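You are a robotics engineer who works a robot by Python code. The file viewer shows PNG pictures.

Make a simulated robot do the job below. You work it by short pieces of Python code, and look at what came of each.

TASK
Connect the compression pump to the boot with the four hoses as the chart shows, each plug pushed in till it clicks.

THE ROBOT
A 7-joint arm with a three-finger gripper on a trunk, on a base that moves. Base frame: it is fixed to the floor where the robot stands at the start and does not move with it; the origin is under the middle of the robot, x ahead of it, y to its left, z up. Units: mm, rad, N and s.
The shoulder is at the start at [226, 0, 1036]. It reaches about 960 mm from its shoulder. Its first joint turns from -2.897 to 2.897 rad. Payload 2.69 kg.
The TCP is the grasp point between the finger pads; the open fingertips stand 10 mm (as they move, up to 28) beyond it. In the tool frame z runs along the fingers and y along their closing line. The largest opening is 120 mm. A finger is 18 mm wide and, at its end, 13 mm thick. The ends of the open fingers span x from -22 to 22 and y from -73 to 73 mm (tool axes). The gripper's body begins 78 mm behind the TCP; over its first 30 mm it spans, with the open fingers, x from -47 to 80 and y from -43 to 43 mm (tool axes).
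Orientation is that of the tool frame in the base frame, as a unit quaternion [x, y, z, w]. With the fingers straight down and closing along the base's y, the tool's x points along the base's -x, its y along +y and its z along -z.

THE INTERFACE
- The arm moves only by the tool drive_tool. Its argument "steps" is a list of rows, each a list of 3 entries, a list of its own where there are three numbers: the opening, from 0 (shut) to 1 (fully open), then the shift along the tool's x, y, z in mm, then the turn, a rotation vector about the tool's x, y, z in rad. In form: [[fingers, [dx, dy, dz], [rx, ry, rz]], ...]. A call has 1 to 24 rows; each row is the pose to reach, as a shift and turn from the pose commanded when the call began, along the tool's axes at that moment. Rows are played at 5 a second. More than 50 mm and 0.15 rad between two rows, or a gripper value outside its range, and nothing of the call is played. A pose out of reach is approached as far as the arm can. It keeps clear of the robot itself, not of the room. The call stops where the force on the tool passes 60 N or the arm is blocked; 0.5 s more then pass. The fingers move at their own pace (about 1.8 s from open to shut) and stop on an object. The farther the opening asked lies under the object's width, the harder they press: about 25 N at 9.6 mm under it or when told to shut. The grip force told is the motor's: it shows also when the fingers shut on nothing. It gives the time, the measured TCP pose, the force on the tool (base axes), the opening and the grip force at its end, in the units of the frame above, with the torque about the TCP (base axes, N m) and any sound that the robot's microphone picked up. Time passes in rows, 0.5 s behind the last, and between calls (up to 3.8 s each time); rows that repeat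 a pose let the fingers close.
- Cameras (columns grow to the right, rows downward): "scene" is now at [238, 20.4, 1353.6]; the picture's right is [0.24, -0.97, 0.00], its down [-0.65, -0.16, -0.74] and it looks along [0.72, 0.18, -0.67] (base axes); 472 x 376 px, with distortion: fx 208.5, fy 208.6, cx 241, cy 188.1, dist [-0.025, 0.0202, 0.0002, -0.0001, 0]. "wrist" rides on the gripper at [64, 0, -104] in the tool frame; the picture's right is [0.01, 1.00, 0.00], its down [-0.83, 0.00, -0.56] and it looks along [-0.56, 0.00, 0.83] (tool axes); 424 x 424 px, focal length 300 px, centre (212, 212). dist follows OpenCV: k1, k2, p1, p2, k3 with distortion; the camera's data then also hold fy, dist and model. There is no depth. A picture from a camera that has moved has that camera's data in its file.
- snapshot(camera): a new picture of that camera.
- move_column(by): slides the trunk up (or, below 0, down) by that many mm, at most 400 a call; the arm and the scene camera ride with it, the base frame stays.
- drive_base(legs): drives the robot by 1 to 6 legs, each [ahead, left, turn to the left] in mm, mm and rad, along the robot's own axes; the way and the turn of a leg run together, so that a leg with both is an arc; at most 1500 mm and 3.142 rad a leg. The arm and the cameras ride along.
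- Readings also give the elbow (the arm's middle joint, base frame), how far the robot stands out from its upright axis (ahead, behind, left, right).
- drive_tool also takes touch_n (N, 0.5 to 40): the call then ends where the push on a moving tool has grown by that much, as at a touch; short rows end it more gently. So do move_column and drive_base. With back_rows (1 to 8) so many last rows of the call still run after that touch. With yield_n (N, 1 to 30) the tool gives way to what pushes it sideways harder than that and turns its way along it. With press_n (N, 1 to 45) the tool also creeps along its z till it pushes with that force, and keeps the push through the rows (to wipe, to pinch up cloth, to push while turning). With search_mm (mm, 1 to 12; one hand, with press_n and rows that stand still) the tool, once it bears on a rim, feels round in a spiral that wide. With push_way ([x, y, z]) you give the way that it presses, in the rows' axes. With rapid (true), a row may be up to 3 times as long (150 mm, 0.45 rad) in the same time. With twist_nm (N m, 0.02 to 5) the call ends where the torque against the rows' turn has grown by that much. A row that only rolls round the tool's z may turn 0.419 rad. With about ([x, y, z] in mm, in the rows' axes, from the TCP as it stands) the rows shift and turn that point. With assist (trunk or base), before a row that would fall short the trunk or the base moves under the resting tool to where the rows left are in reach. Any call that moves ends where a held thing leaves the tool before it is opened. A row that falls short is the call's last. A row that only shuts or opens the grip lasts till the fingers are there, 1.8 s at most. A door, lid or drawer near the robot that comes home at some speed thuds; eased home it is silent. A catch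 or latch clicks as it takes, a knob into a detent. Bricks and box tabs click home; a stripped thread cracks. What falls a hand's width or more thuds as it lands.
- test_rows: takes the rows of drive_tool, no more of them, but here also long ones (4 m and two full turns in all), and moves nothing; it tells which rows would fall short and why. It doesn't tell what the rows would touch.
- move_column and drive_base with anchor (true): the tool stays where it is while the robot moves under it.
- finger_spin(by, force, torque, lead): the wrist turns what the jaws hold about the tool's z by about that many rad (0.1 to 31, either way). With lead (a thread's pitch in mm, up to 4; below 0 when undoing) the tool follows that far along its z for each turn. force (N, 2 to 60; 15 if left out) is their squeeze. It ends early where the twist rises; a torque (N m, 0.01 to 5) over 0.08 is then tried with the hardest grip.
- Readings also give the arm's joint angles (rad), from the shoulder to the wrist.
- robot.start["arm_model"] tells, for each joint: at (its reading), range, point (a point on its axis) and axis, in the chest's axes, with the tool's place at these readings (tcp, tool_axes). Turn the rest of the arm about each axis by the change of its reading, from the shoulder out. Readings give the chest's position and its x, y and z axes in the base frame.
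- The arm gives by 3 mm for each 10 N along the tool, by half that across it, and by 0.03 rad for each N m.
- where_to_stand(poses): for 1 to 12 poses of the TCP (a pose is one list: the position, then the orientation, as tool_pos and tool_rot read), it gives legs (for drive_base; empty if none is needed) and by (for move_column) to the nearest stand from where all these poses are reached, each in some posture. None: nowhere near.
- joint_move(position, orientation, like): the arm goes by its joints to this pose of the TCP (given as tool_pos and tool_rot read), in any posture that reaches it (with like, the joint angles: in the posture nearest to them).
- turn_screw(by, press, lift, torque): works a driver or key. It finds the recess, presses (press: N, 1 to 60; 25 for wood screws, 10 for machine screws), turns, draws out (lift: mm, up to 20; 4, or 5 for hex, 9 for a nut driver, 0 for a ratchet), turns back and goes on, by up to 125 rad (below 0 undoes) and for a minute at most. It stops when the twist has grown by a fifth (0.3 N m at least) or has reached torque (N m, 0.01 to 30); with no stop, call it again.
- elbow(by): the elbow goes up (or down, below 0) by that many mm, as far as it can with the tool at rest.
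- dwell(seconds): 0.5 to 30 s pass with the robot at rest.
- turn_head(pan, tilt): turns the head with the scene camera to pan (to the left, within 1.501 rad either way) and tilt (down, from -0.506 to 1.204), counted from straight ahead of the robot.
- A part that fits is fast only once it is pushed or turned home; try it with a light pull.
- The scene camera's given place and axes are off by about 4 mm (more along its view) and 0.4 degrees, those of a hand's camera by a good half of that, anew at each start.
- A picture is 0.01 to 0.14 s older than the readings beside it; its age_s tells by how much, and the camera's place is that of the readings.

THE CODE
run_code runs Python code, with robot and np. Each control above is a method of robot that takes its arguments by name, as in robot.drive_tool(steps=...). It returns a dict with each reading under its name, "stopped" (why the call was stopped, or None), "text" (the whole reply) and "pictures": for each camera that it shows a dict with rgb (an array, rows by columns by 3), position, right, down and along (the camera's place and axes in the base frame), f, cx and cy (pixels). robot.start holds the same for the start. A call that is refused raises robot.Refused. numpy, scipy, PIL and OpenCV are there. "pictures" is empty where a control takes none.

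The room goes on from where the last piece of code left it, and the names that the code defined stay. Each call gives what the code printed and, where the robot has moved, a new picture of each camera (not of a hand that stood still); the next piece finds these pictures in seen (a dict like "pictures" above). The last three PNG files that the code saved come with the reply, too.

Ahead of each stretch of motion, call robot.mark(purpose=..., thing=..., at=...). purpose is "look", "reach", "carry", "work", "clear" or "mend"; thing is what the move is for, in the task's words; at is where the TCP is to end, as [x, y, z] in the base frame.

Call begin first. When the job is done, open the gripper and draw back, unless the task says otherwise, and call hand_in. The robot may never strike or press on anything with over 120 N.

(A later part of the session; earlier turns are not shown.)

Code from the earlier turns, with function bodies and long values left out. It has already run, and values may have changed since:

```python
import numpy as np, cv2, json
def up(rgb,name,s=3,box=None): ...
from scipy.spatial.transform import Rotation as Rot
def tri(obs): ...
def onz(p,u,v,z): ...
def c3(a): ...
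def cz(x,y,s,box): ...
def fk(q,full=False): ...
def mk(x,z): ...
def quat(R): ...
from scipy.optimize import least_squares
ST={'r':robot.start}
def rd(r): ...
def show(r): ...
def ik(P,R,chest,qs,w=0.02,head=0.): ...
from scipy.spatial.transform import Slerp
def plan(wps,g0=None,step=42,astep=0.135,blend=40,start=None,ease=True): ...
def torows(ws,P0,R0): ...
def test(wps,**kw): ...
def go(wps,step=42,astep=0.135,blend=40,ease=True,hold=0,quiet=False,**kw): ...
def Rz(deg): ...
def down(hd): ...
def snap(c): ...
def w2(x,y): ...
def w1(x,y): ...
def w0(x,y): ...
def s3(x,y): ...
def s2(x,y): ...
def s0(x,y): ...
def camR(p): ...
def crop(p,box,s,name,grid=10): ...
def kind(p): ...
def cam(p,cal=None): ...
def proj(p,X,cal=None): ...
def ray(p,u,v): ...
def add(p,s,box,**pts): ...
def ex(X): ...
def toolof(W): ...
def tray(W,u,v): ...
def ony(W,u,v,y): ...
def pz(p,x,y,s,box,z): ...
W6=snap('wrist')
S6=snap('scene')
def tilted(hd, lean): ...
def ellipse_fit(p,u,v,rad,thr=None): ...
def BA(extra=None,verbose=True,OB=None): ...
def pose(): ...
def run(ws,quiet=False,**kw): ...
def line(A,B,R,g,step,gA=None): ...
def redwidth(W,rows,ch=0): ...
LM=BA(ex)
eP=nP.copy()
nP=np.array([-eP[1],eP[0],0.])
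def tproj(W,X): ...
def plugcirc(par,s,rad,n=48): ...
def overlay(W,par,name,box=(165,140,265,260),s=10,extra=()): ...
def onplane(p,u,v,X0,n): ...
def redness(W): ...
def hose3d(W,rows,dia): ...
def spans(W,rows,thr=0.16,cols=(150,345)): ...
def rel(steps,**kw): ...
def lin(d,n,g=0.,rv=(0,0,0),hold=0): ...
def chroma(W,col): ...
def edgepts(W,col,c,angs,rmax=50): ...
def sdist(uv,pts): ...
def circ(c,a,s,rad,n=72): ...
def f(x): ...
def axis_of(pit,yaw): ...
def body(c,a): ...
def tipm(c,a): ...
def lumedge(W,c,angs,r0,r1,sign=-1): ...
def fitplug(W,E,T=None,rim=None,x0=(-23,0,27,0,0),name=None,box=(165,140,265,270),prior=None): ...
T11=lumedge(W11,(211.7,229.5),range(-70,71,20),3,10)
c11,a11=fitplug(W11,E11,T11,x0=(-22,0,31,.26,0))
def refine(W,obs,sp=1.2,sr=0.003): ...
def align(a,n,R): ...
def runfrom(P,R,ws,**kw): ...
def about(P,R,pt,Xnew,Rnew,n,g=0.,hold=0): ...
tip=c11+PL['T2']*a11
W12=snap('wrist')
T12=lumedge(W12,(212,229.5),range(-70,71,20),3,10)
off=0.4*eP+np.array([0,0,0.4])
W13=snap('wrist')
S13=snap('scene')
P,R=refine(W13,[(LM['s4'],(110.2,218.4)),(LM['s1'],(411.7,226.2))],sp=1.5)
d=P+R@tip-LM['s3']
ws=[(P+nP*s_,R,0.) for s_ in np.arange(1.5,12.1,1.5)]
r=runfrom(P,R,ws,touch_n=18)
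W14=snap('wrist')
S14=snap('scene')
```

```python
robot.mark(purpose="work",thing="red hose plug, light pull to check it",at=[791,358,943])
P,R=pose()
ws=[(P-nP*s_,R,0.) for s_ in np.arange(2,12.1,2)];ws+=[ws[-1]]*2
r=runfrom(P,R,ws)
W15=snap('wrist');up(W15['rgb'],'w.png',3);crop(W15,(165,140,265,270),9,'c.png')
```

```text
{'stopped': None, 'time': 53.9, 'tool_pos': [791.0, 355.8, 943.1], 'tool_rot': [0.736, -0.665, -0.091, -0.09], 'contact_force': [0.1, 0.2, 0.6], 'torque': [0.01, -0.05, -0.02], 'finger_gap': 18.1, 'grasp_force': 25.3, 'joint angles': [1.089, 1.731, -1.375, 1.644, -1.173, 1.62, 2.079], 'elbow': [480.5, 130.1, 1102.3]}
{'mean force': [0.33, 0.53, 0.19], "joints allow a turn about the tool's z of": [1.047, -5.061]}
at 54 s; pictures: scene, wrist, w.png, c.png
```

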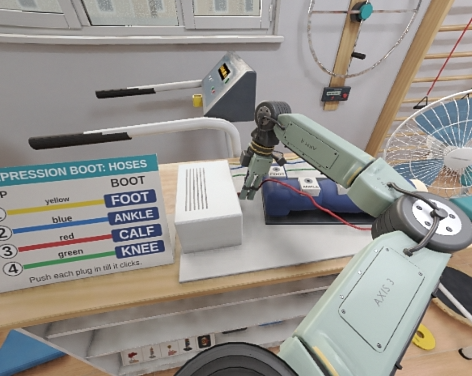

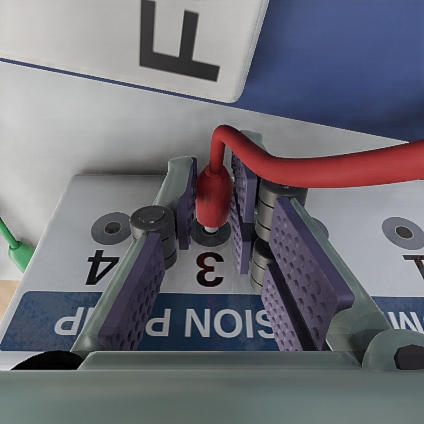

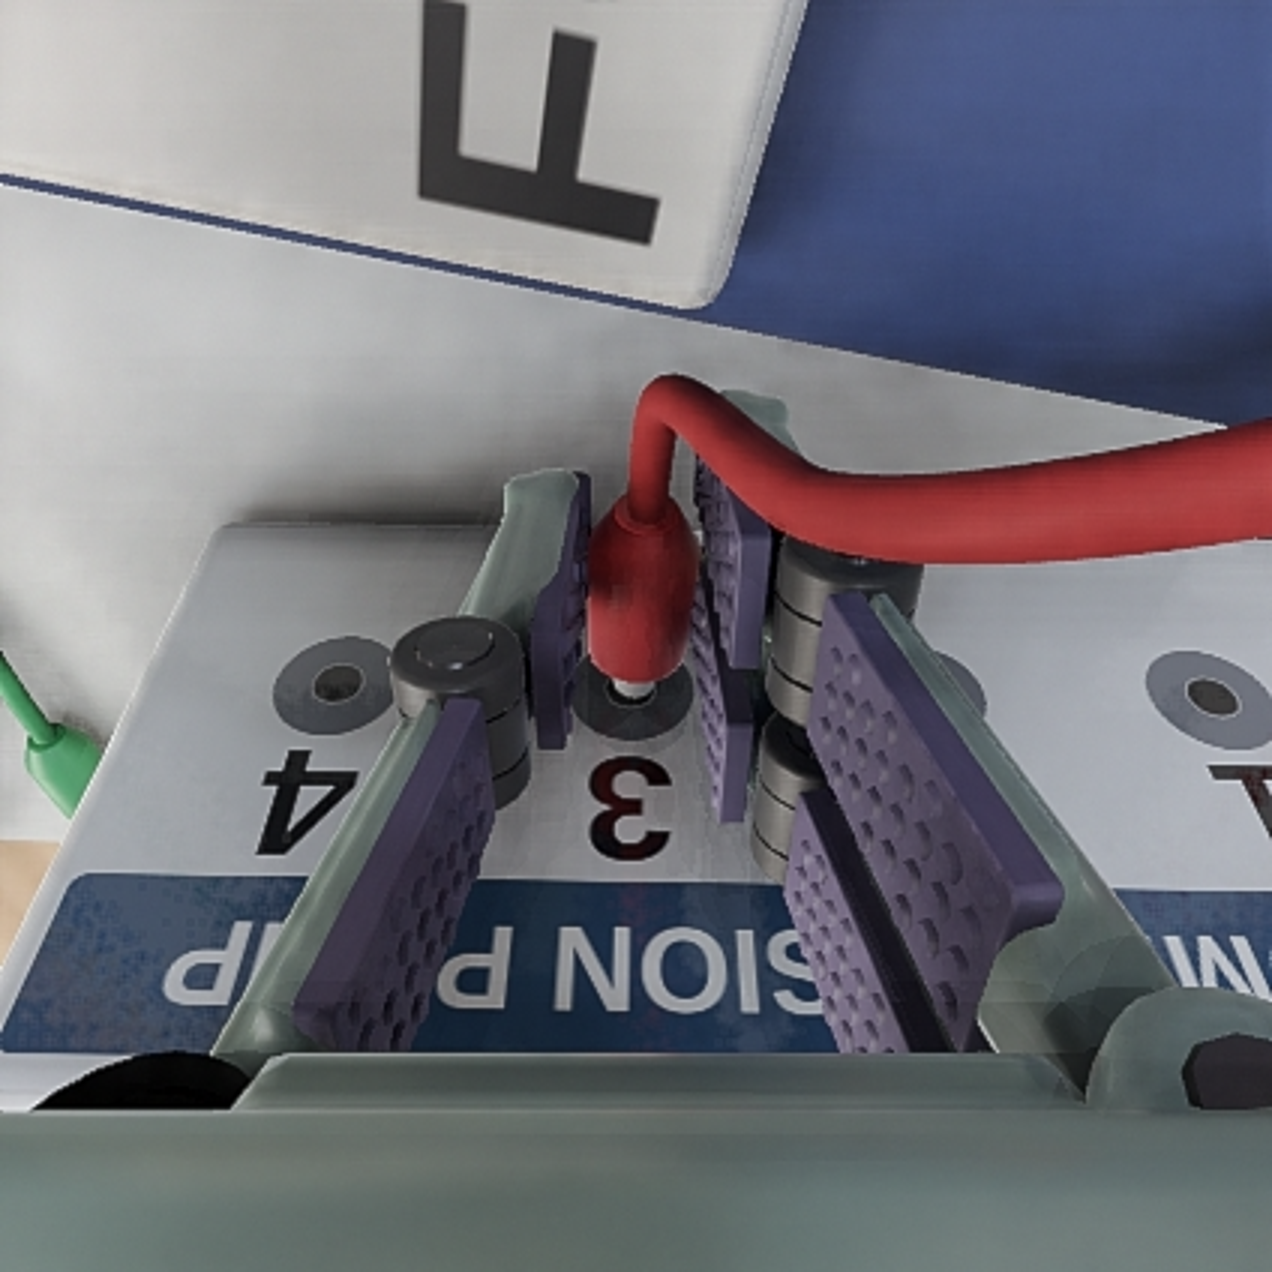

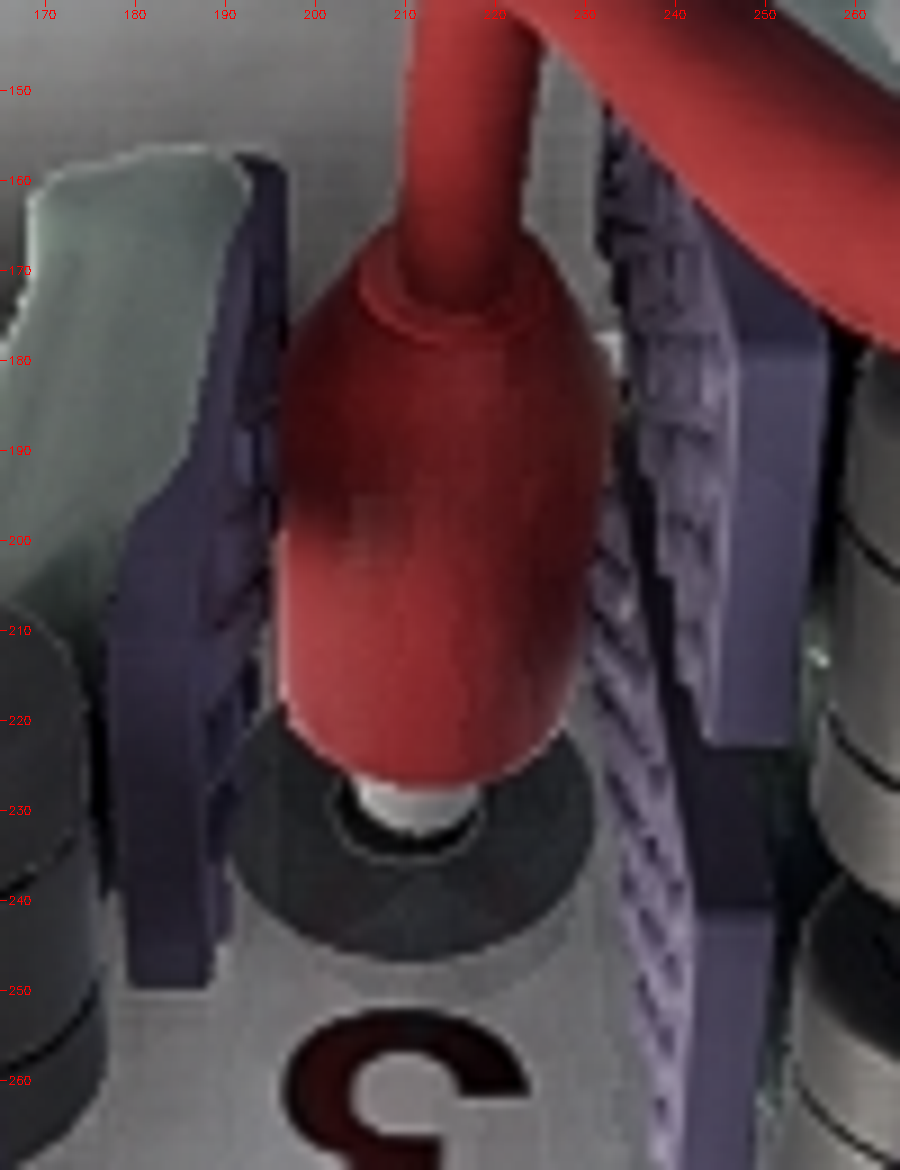

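```python
for W,nm,tc in ((W13,'a.png',None),(W15,'b.png',(211.3,227.5))):
    E=edgepts(W,'red',(214,198),list(range(-164,157,8)));T=lumedge(W,tc,range(-60,61,20),2,8) if tc else None
    c,a=fitplug(W,E,T,x0=(-22,0,31,.3,0),name=nm)
c15,a15=c,a
for W in (W12,W13,W14,W15): print([np.round(ellipse_fit(W,u,v,9),1) for u,v in {id(W12):[(114.8,231.5)],id(W13):[(110.2,218.4),(411.7,226.2)],id(W14):[(110.2,218.4),(413.5,222)],id(W15):[(112.8,228),(404,232.5)]}[id(W)]])
```

```text
front [-25.7  -1.3  31.1] pitch 15.1 yaw -3.4 sd [0.7 0.1 0.7] [1.5 0.4] tip [-39.5  -2.1  34.8] [209.7 232.9] rms 2.57
front [-25.5  -0.8  33.3] pitch 18.8 yaw -2.0 sd [0.4 0.1 0.6] [0.5 0.3] tip [-39.1  -1.3  37.9] [211.3 229. ] rms 1.75
[array([114.9, 232.1,  10.7,  15.2])]
[array([110.7, 218.7,  10.3,  16.5]), array([411.3, 226.1,   9.6,  17.9])]
[array([110.5, 218.5,  10.8,  16.4]), array([413.4, 222.7,   9.7,  17.9])]
[array([112.7, 228. ,  10.7,  15.3]), array([404.2, 232.5,   9.7,  17.2])]
at 54 s; pictures: a.png, b.png
```

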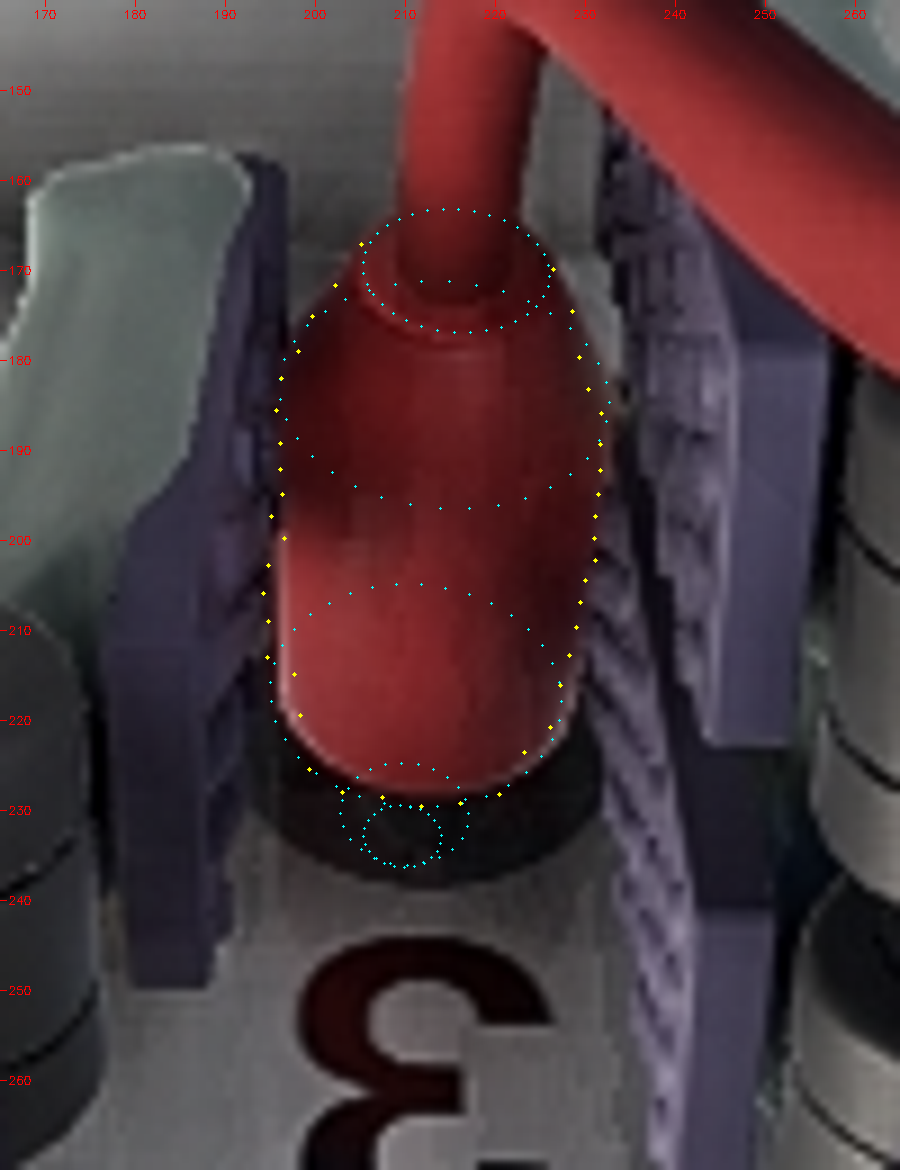

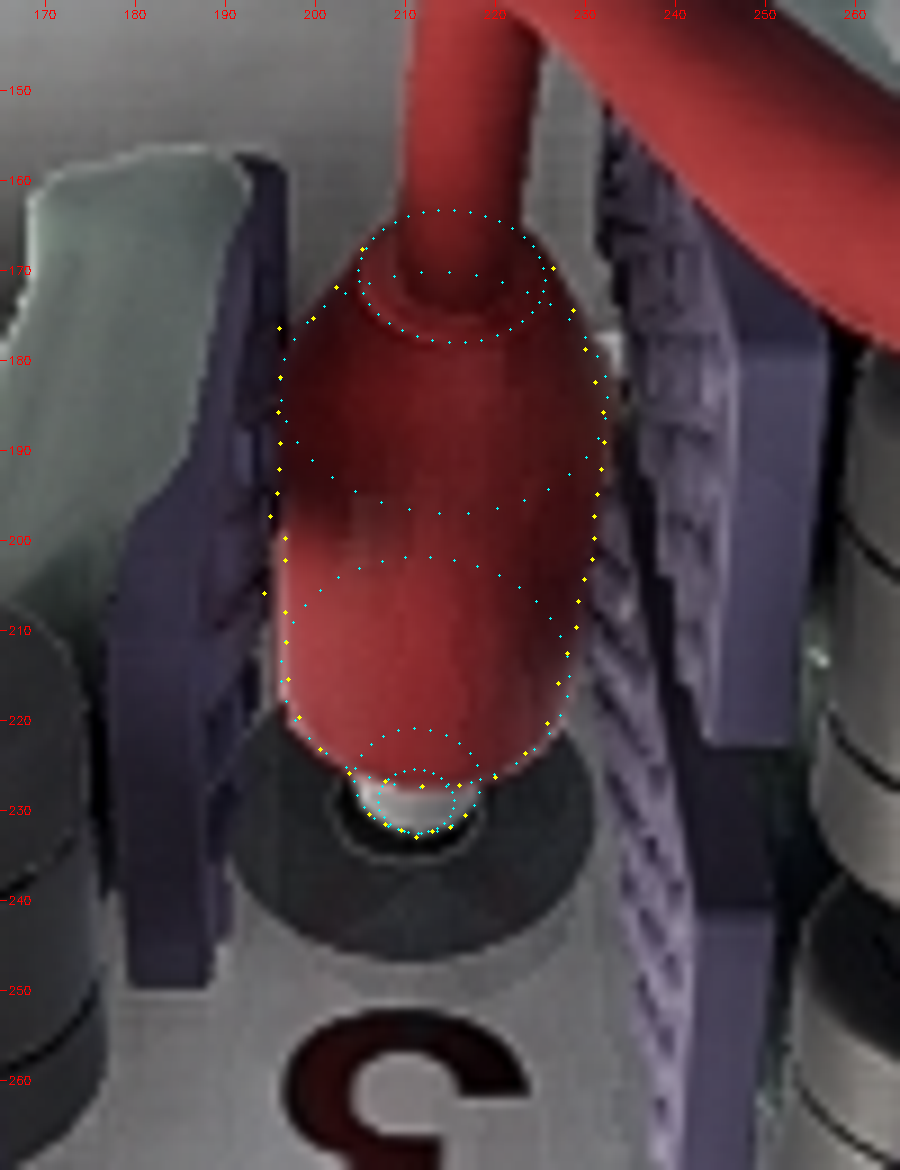

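```python
PITCH=55.95
def facepose(W,obs,guess):
    """fit pump shift (x,y,yaw, and z slack) from socket pixels {k:(u,v)}; returns s3 point, eP, nP in W's frame"""
    def model(x):
        e=np.array([np.cos(x[3]),np.sin(x[3]),0]);return x[:3],e
    def f(x):
        c,e=model(x);X=np.array([c+e*PITCH*(k-3)+[0,0,x[4]*(k-3)*PITCH] for k in obs])
        return np.r_[((proj(W,X)-np.array(list(obs.values())))/0.25).ravel(),(x[2]-918.9)/1.5,x[4]/0.002,(x[:2]-guess[:2])/30]
    s=least_squares(f,np.r_[guess,np.arctan2(eP[1],eP[0]),0],x_scale=[1,1,1,.01,.002]);c,e=model(s.x)
    print('face: s3',c.round(1),'yaw',np.degrees(s.x[3]).round(2),'res',(s.fun[:2*len(obs)]*.25).round(2))
    return c,e,np.array([-e[1],e[0],0])
for W,ob in ((W13,{4:(110.7,218.7),1:(411.3,226.1)}),(W14,{4:(110.5,218.5),1:(413.4,222.7)}),(W15,{4:(112.7,228.0),1:(404.2,232.5),3:(210.3,229.6)})):
    h,e,n=facepose(W,ob,LM['s3']);P,R=toolof(W);print('   hole in tool',(R.T@(h-P)).round(1),'n in tool: pitch',np.degrees(np.arcsin((R.T@n)[2])).round(1),'yaw',np.degrees(np.arcsin((R.T@n)[1])).round(1))
```

```text
face: s3 [788.8 391.2 919.5] yaw 4.32 res [ 0.01 -0.   -0.01 -0.  ]
   hole in tool [-29.5  -0.9  32.4] n in tool: pitch 14.1 yaw -1.4
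face: s3 [789.1 398.9 920. ] yaw 5.1 res [ 0.01 -0.   -0.01 -0.01]
   hole in tool [-28.6  -1.1  32.4] n in tool: pitch 14.3 yaw -0.3
face: s3 [789.2 399.9 917.9] yaw 5.17 res [ 0.06  0.02  0.04  0.06 -0.1  -0.06]
   hole in tool [-36.9  -1.9  34.5] n in tool: pitch 14.6 yaw -0.5
at 54 s; pictures: none, as the robot has not moved
```

```python
P,R=toolof(W15);tp=R.T@(h-P);a_=axis_of(np.radians(18.3),np.radians(-2.0));Rn=align(a_,n,R)
robot.mark(purpose="work",thing="red hose, plug into pump socket 3",at=(P+14*n).round().tolist())
ws=about(P,R,tp,h+1.0*n,Rn,2)
Pn=ws[-1][0];ws+=[(Pn+n*s_,Rn,0.) for s_ in np.arange(2,14.1,2)];ws+=[ws[-1]]*2
r=runfrom(P,R,ws);print(r['text'][-200:])
W16=snap('wrist');up(W16['rgb'],'w.png',3);crop(W16,(165,140,265,270),9,'c.png')
```

```text
{'stopped': None, 'time': 56.2, 'tool_pos': [791.8, 366.2, 940.8], 'tool_rot': [0.741, -0.652, -0.115, -0.107], 'contact_force': [1.5, -7.8, 2.0], 'torque': [-0.12, 0.02, -0.07], 'finger_gap': 18.1, 'grasp_force': 24.5, 'joint angles': [1.077, 1.705, -1.368, 1.63, -1.145, 1.614, 2.056], 'elbow': [483.5, 131.5, 1091.2]}
{'mean force': [1.63, -8.35, 1.31], "joints allow a turn about the tool's z of": [1.222, -5.061]}
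2.5, -0.007]
stands out: [790.0, 306.0, 306.0, 363.0]
chest position: [186.0, 430.7, 1036.1]
chest axes: [[1.0, -0.003, 0.0], [0.003, 1.0, 0.0006], [0.0, -0.0006, 1.0]]
head pan, tilt: [-0.099, 0.702]
at 56 s; pictures: scene, wrist, w.png, c.png
```

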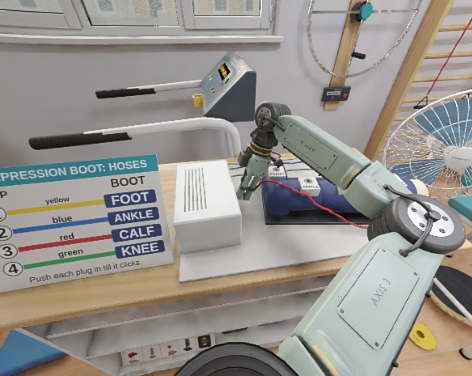

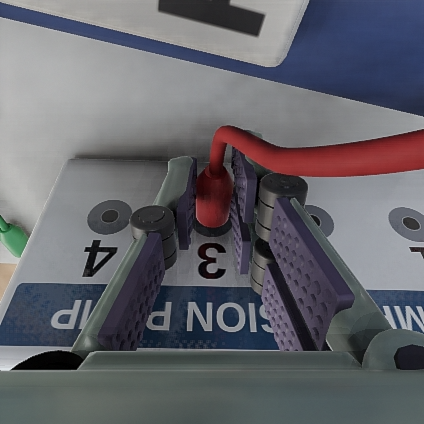

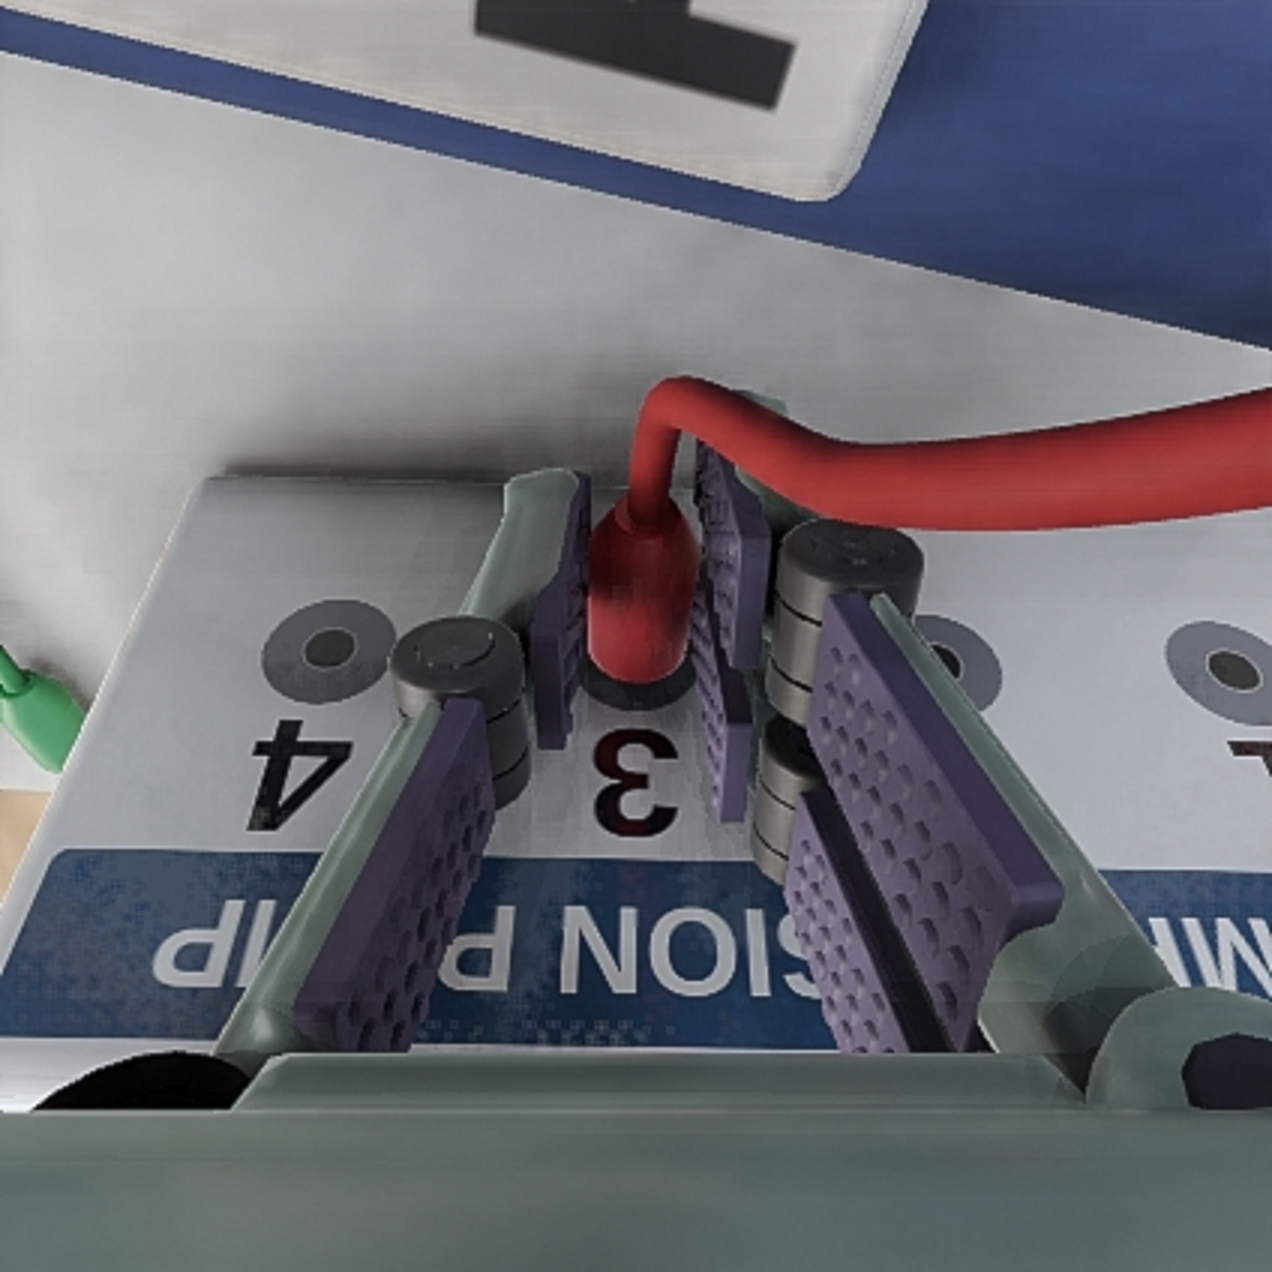

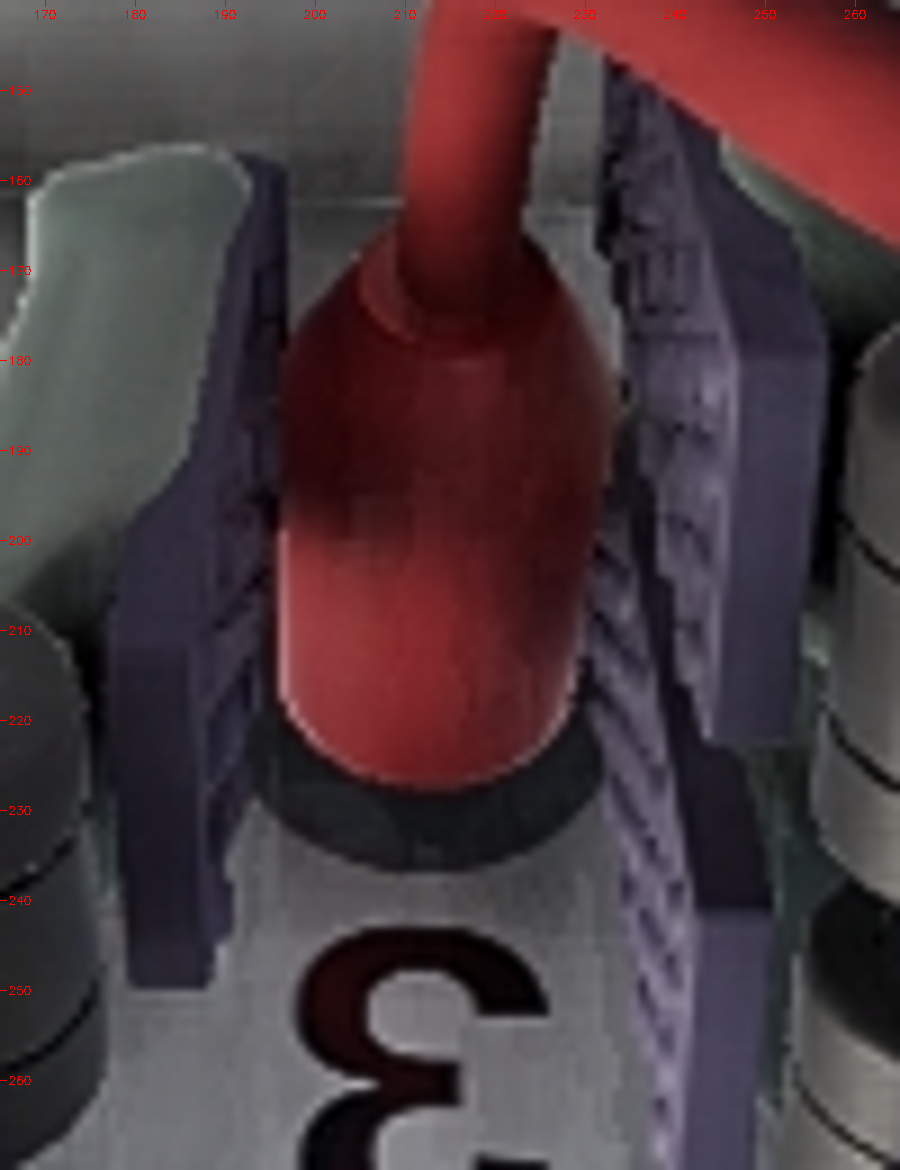

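```python
h,e,n=facepose(W16,{4:ellipse_fit(W16,110,216,9)[:2],1:ellipse_fit(W16,411,223,9)[:2]},h)
P,R=toolof(W16);print('hole in tool',R.T@(h-P))
robot.mark(purpose="work",thing="red hose, plug home in pump socket 3",at=(P+12*n).round().tolist())
ws=[(P+n*s_,R,0.) for s_ in (-5.5,-10.7,-10.7,25.3,17.3,17.3)]
r=runfrom(P,R,ws,rapid=True);print(r['text'])
W17=snap('wrist');up(W17['rgb'],'w.png',3);crop(W17,(165,140,265,270),9,'c.png');S17=snap('scene');crop(S17,(145,135,295,265),7,'b.png')
```

```text
face: s3 [789.2 402.8 918.9] yaw 5.8 res [ 0. -0. -0. -0.]
hole in tool [-28.1384023   -1.10887944  32.79604726]
{'stopped': None, 'time': 57.5, 'tool_pos': [789.6, 389.6, 940.0], 'tool_rot': [0.742, -0.651, -0.118, -0.108], 'contact_force': [2.2, 3.5, -0.8], 'torque': [0.04, -0.03, -0.05], 'finger_gap': 18.1, 'grasp_force': 25.2, 'joint angles': [1.058, 1.709, -1.372, 1.655, -1.136, 1.592, 2.091], 'elbow': [487.7, 139.7, 1090.2]}
{"joints allow a turn about the tool's z of": [1.047, -5.061]}
time: 57.5
tool_pos: [789.6, 389.6, 940.0]
tool_rot: [0.742, -0.651, -0.118, -0.108]
contact_force: [2.2, 3.5, -0.8]
torque: [0.04, -0.03, -0.05]
finger_gap: 18.1
grasp_force: 25.2
joint angles: [1.058, 1.709, -1.372, 1.655, -1.136, 1.592, 2.091]
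elbow: [487.7, 139.7, 1090.2]
joints allow a turn about the tool's z of: [1.047, -5.061]
trunk travel left (down, up): [-612.0, 1.0]
robot x, y, heading: [57.6, 432.6, -0.005]
stands out: [789.0, 306.0, 306.0, 359.0]
chest position: [186.0, 431.2, 1036.0]
chest axes: [[1.0, -0.0024, -0.0001], [0.0024, 1.0, 0.0002], [0.0001, -0.0002, 1.0]]
head pan, tilt: [-0.099, 0.702]
at 58 s; pictures: scene, wrist, w.png, c.png, b.png
```

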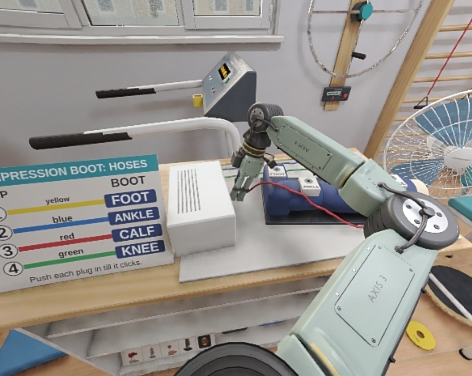

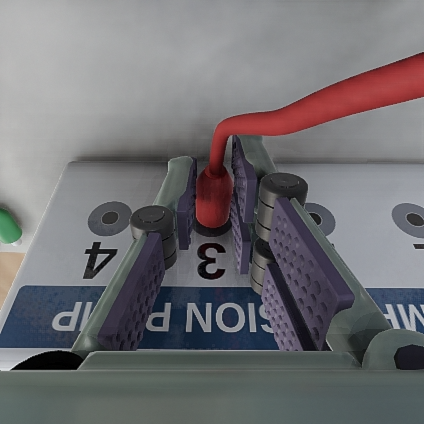

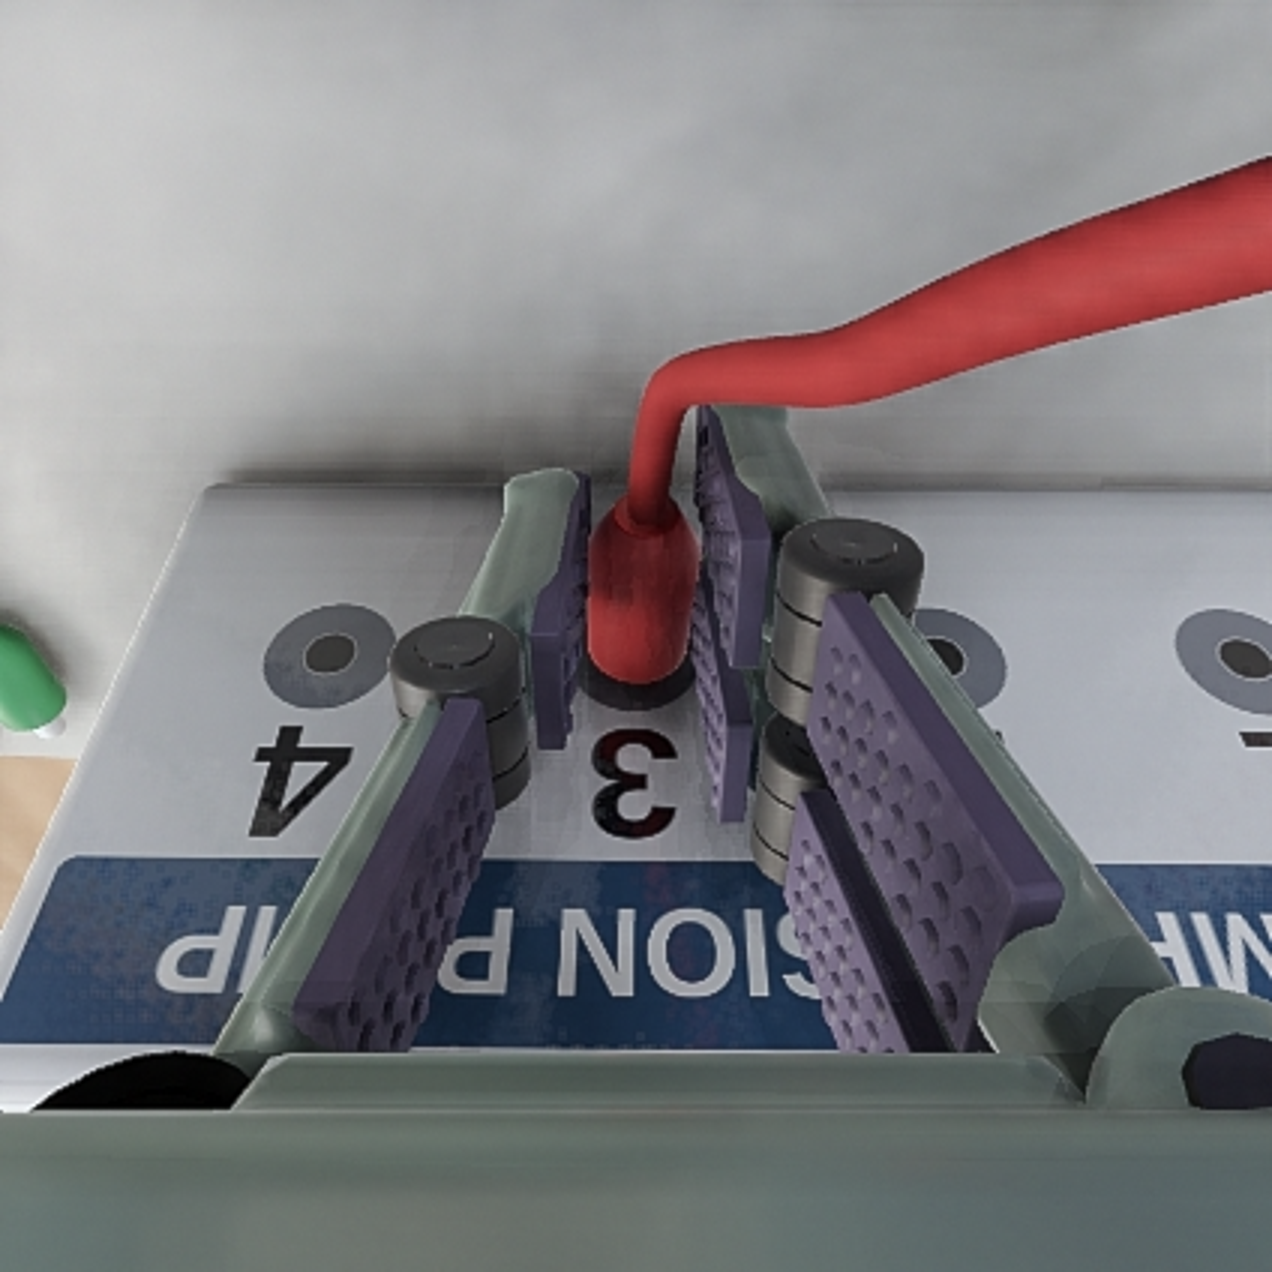

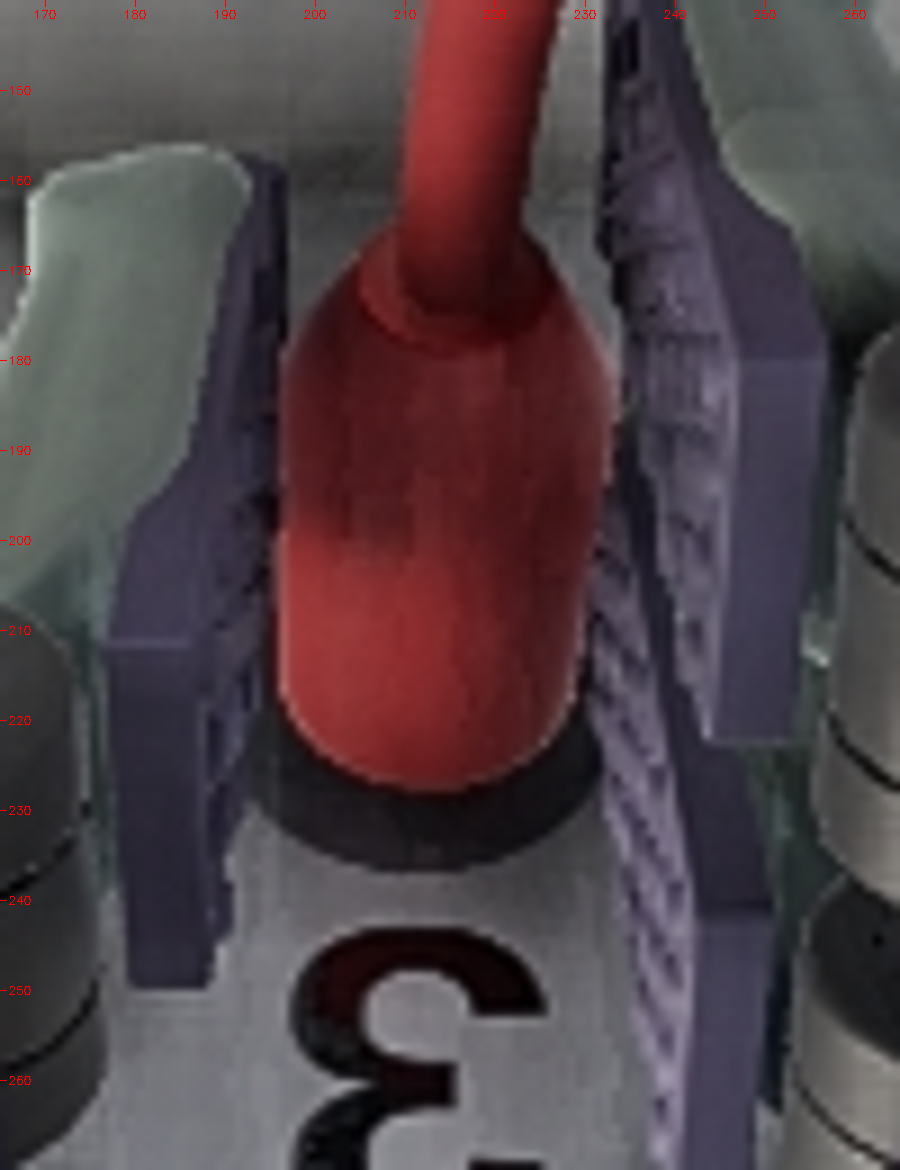

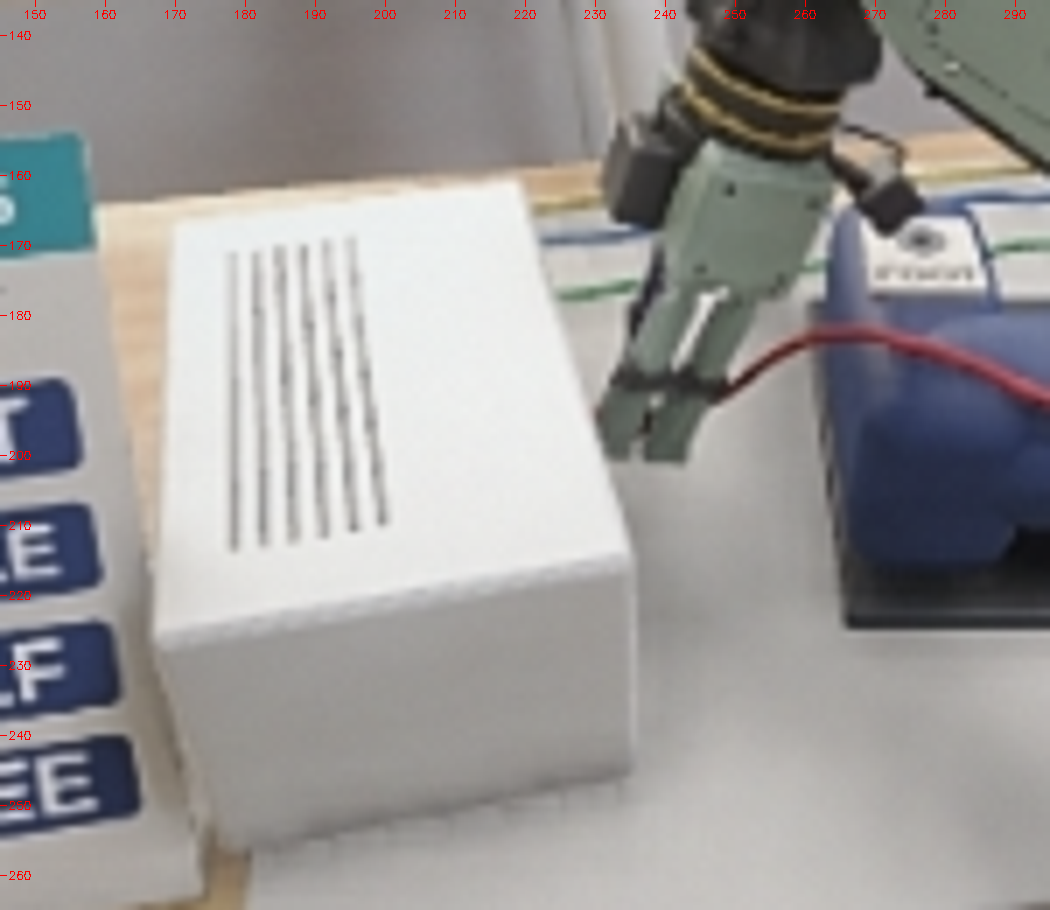

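```python
h,e,n=facepose(W17,{4:ellipse_fit(W17,110,218,9)[:2],1:ellipse_fit(W17,415.5,219.5,8)[:2]},h)
P,R=toolof(W17);print('hole in tool',R.T@(h-P))
robot.mark(purpose="work",thing="red hose plug, light pull to check it",at=(P-6*n).round().tolist())
ws=[(P-n*s_+e*0.3*min(s_,3),R,0.) for s_ in (1.5,3,4.5,6,6,6)]
r=runfrom(P,R,ws);print(r['text'][:250])
W18=snap('wrist');crop(W18,(165,140,265,270),9,'c.png')
```

```text
face: s3 [787.6 424.1 918.9] yaw 7.68 res [-0. -0.  0.  0.]
hole in tool [-27.5354651   -1.12267402  32.10217694]
{'stopped': None, 'time': 58.8, 'tool_pos': [791.1, 379.0, 939.4], 'tool_rot': [0.742, -0.651, -0.118, -0.109], 'contact_force': [-0.2, 0.8, 0.1], 'torque': [-0.02, 0.02, 0.03], 'finger_gap': 18.1, 'grasp_force': 25.3, 'joint angles': [1.066, 1.707, -1.372, 1.646, -1.138, 1.599, 2.077], 'elbow': [487.5, 135.2, 1088.4]}
{'mean force': [0.68, 0.73, 0.35], "joints allow a turn about the tool's z of": [1.222, -5.061]}
time: 58.8
tool_pos: [791.1, 379.0, 939.4]
tool_rot: [0.742, -0.651, -0.118, -0.109]
contact_force: [-0.2, 0.8, 0.1]
mean force: [0.68, 0.73, 0.35]
torque: [-0.02, 0.02, 0.03]
finger_gap: 18.1
grasp_force: 25.3
joint angles: [1.066, 1.707, -1.372, 1.
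at 59 s; pictures: scene, wrist, c.png
```

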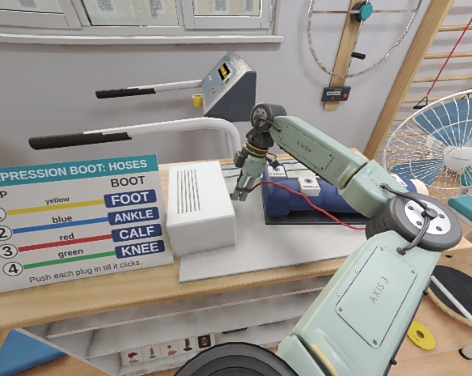

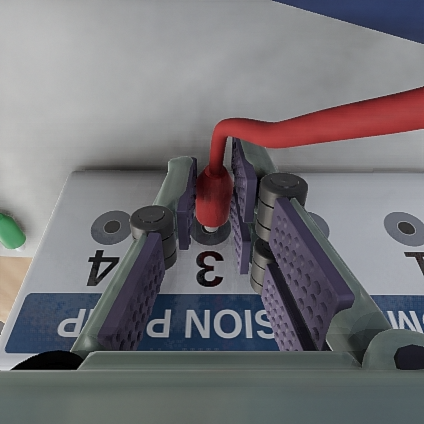

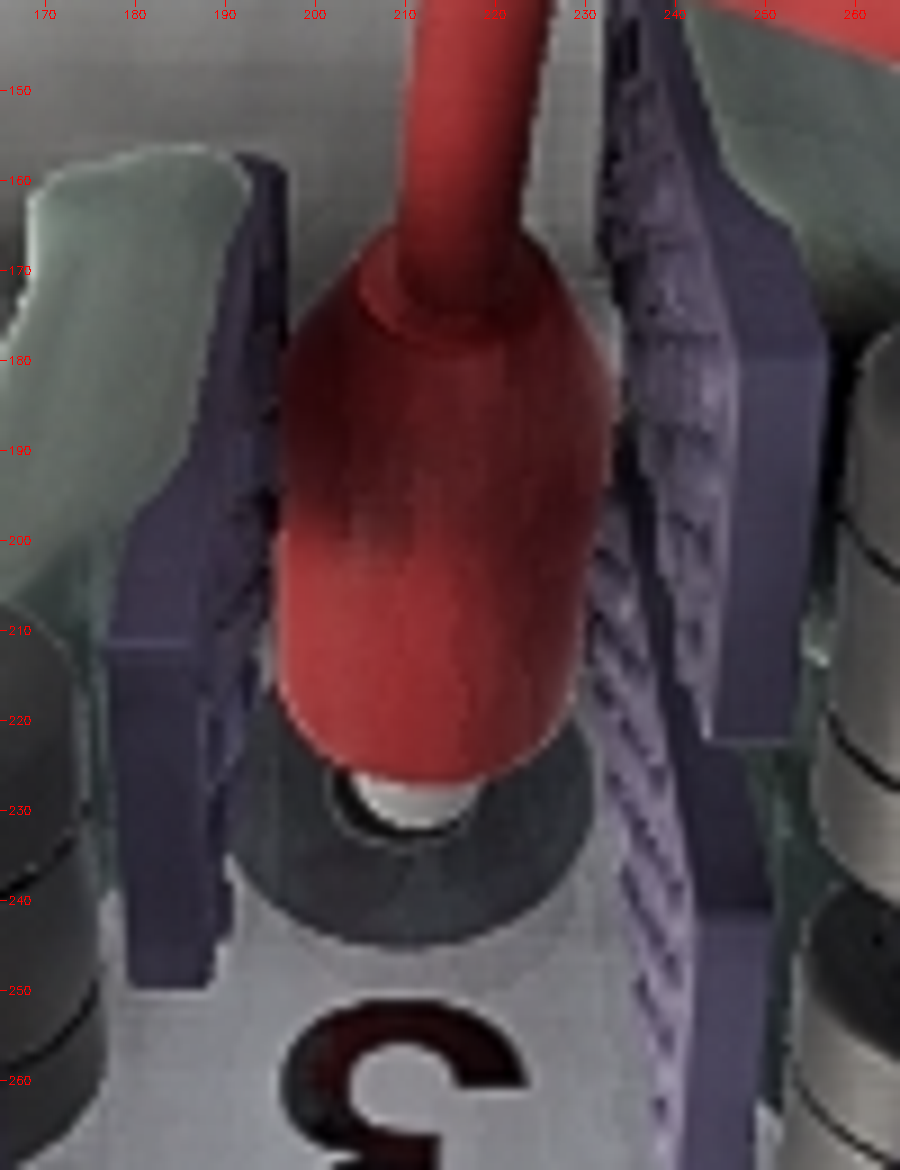

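```python
S18=snap('scene')
h,e,n=facepose(W18,{4:ellipse_fit(W18,111,227,9)[:2],1:ellipse_fit(W18,406.5,228,8)[:2]},h)
bx=(235,150)
CALF=pz(S6,885,232,8,bx,997);KNEE=pz(S6,1252,219,8,bx,1002.6);FOOT=pz(S6,331,153,8,bx,983);print(CALF,KNEE,FOOT,onz(W6,619/6+95,158/6+125,991.5))
a_=axis_of(np.radians(18.3),np.radians(-2.0));tp=np.array([-36.9,-1.4,34.7])
def tipdown(psi,a):
    R0=mk([0,0,1],[np.cos(np.radians(psi)),np.sin(np.radians(psi)),0]);return align(a,np.array([0,0,-1.]),R0)
P,R=pose();q=np.array(ST['r']['joint angles']);ch=np.array(ST['r']['chest position'])
for psi in (-60,-40,-20,0):
    Rt=tipdown(psi,a_);Pt=CALF+[0,0,30]-Rt@tp
    wps=[(P-10*n,R,0),(P-14*n+[0,0,130],R,0),((P+Pt)/2+[-10,0,150],Slerp([0,1],Rot.from_matrix([R,Rt]))(0.55).as_matrix(),0),(Pt+[0,0,50],Rt,0),(Pt,Rt,0)]
    print(psi,Pt.round());test(wps,blend=30)
    qq=q.copy()
    for w in plan(wps,blend=30): qq,er,an,el=ik(w[0],w[1],ch,qq)
    print(qq.round(2),round(er,1),el.round())
```

```text
face: s3 [787.3 423.8 919. ] yaw 7.73 res [ 0. -0. -0. -0.]
[739.8  80.8 997. ] [ 727.5  -47.7 1002.6] [826.6 260.  983. ] [749.3 185.1 991.5]
-60 [ 729.   99. 1073.]
18 rows; every row is in reach
[ 1.61  2.08 -1.47  2.24 -2.34  1.58  1.78] 0.0 [ 310.  117. 1215.]
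-40 [ 723.   95. 1073.]
18 rows; every row is in reach
[ 1.84  1.79 -1.31  2.34 -2.46  1.27  1.39] 0.0 [ 227.   85. 1122.]
-20 [ 720.   88. 1073.]
19 rows; every row is in reach
[ 1.93  1.44 -1.16  2.28 -2.23  1.    0.76] 0.0 [ 189.   84. 1001.]
0 [ 718.   81. 1073.]
21 rows; every row is in reach
[ 1.86  1.17 -0.96  2.09 -1.76  1.03  0.03] 0.0 [218.  97. 914.]
at 59 s; pictures: scene, wrist
```

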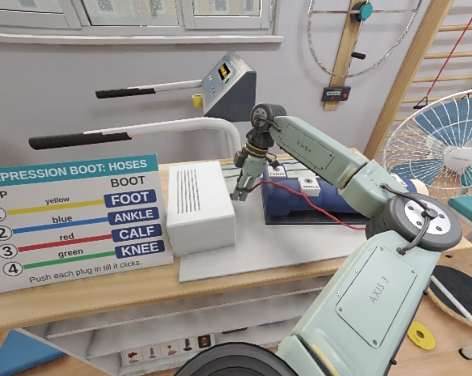

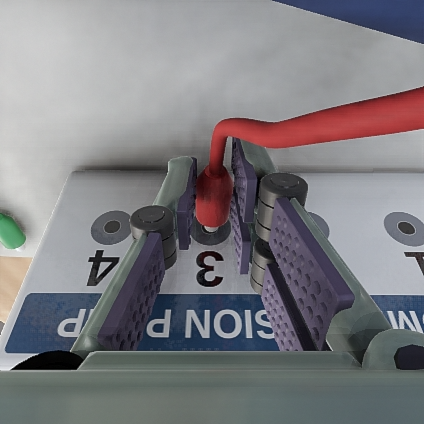

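```python
Rt=tipdown(-40,a_);Pt=CALF+[0,0,25]-Rt@tp
robot.mark(purpose="carry",thing="red hose, plug to the boot's CALF socket",at=Pt.round().tolist())
wps=[(P-12*n,R,0),(P-16*n+[0,0,140],R,0),((P+Pt)/2+[-10,0,165],Slerp([0,1],Rot.from_matrix([R,Rt]))(0.55).as_matrix(),0),(Pt+[0,0,60],Rt,0),(Pt,Rt,0)]
r=go(wps,step=32,blend=12,hold=1)
W19=snap('wrist');up(W19['rgb'],'w.png',3);S19=snap('scene');crop(S19,(165,100,472,300),5,'s.png',0)
```

```text
{'stopped': None, 'time': 63.6, 'tool_pos': [722.2, 98.0, 1066.8], 'tool_rot': [0.765, -0.263, 0.548, 0.213], 'contact_force': [0.5, 0.3, -0.2], 'torque': [-0.03, -0.05, -0.02], 'finger_gap': 18.1, 'grasp_force': 24.9, 'joint angles': [1.808, 1.681, -1.278, 2.356, -2.496, 1.34, 1.319], 'elbow': [236.4, 77.2, 1083.4]}
{"joints allow a turn about the tool's z of": [2.443, -0.698]}
at 65 s; pictures: scene, wrist, w.png, s.png
```

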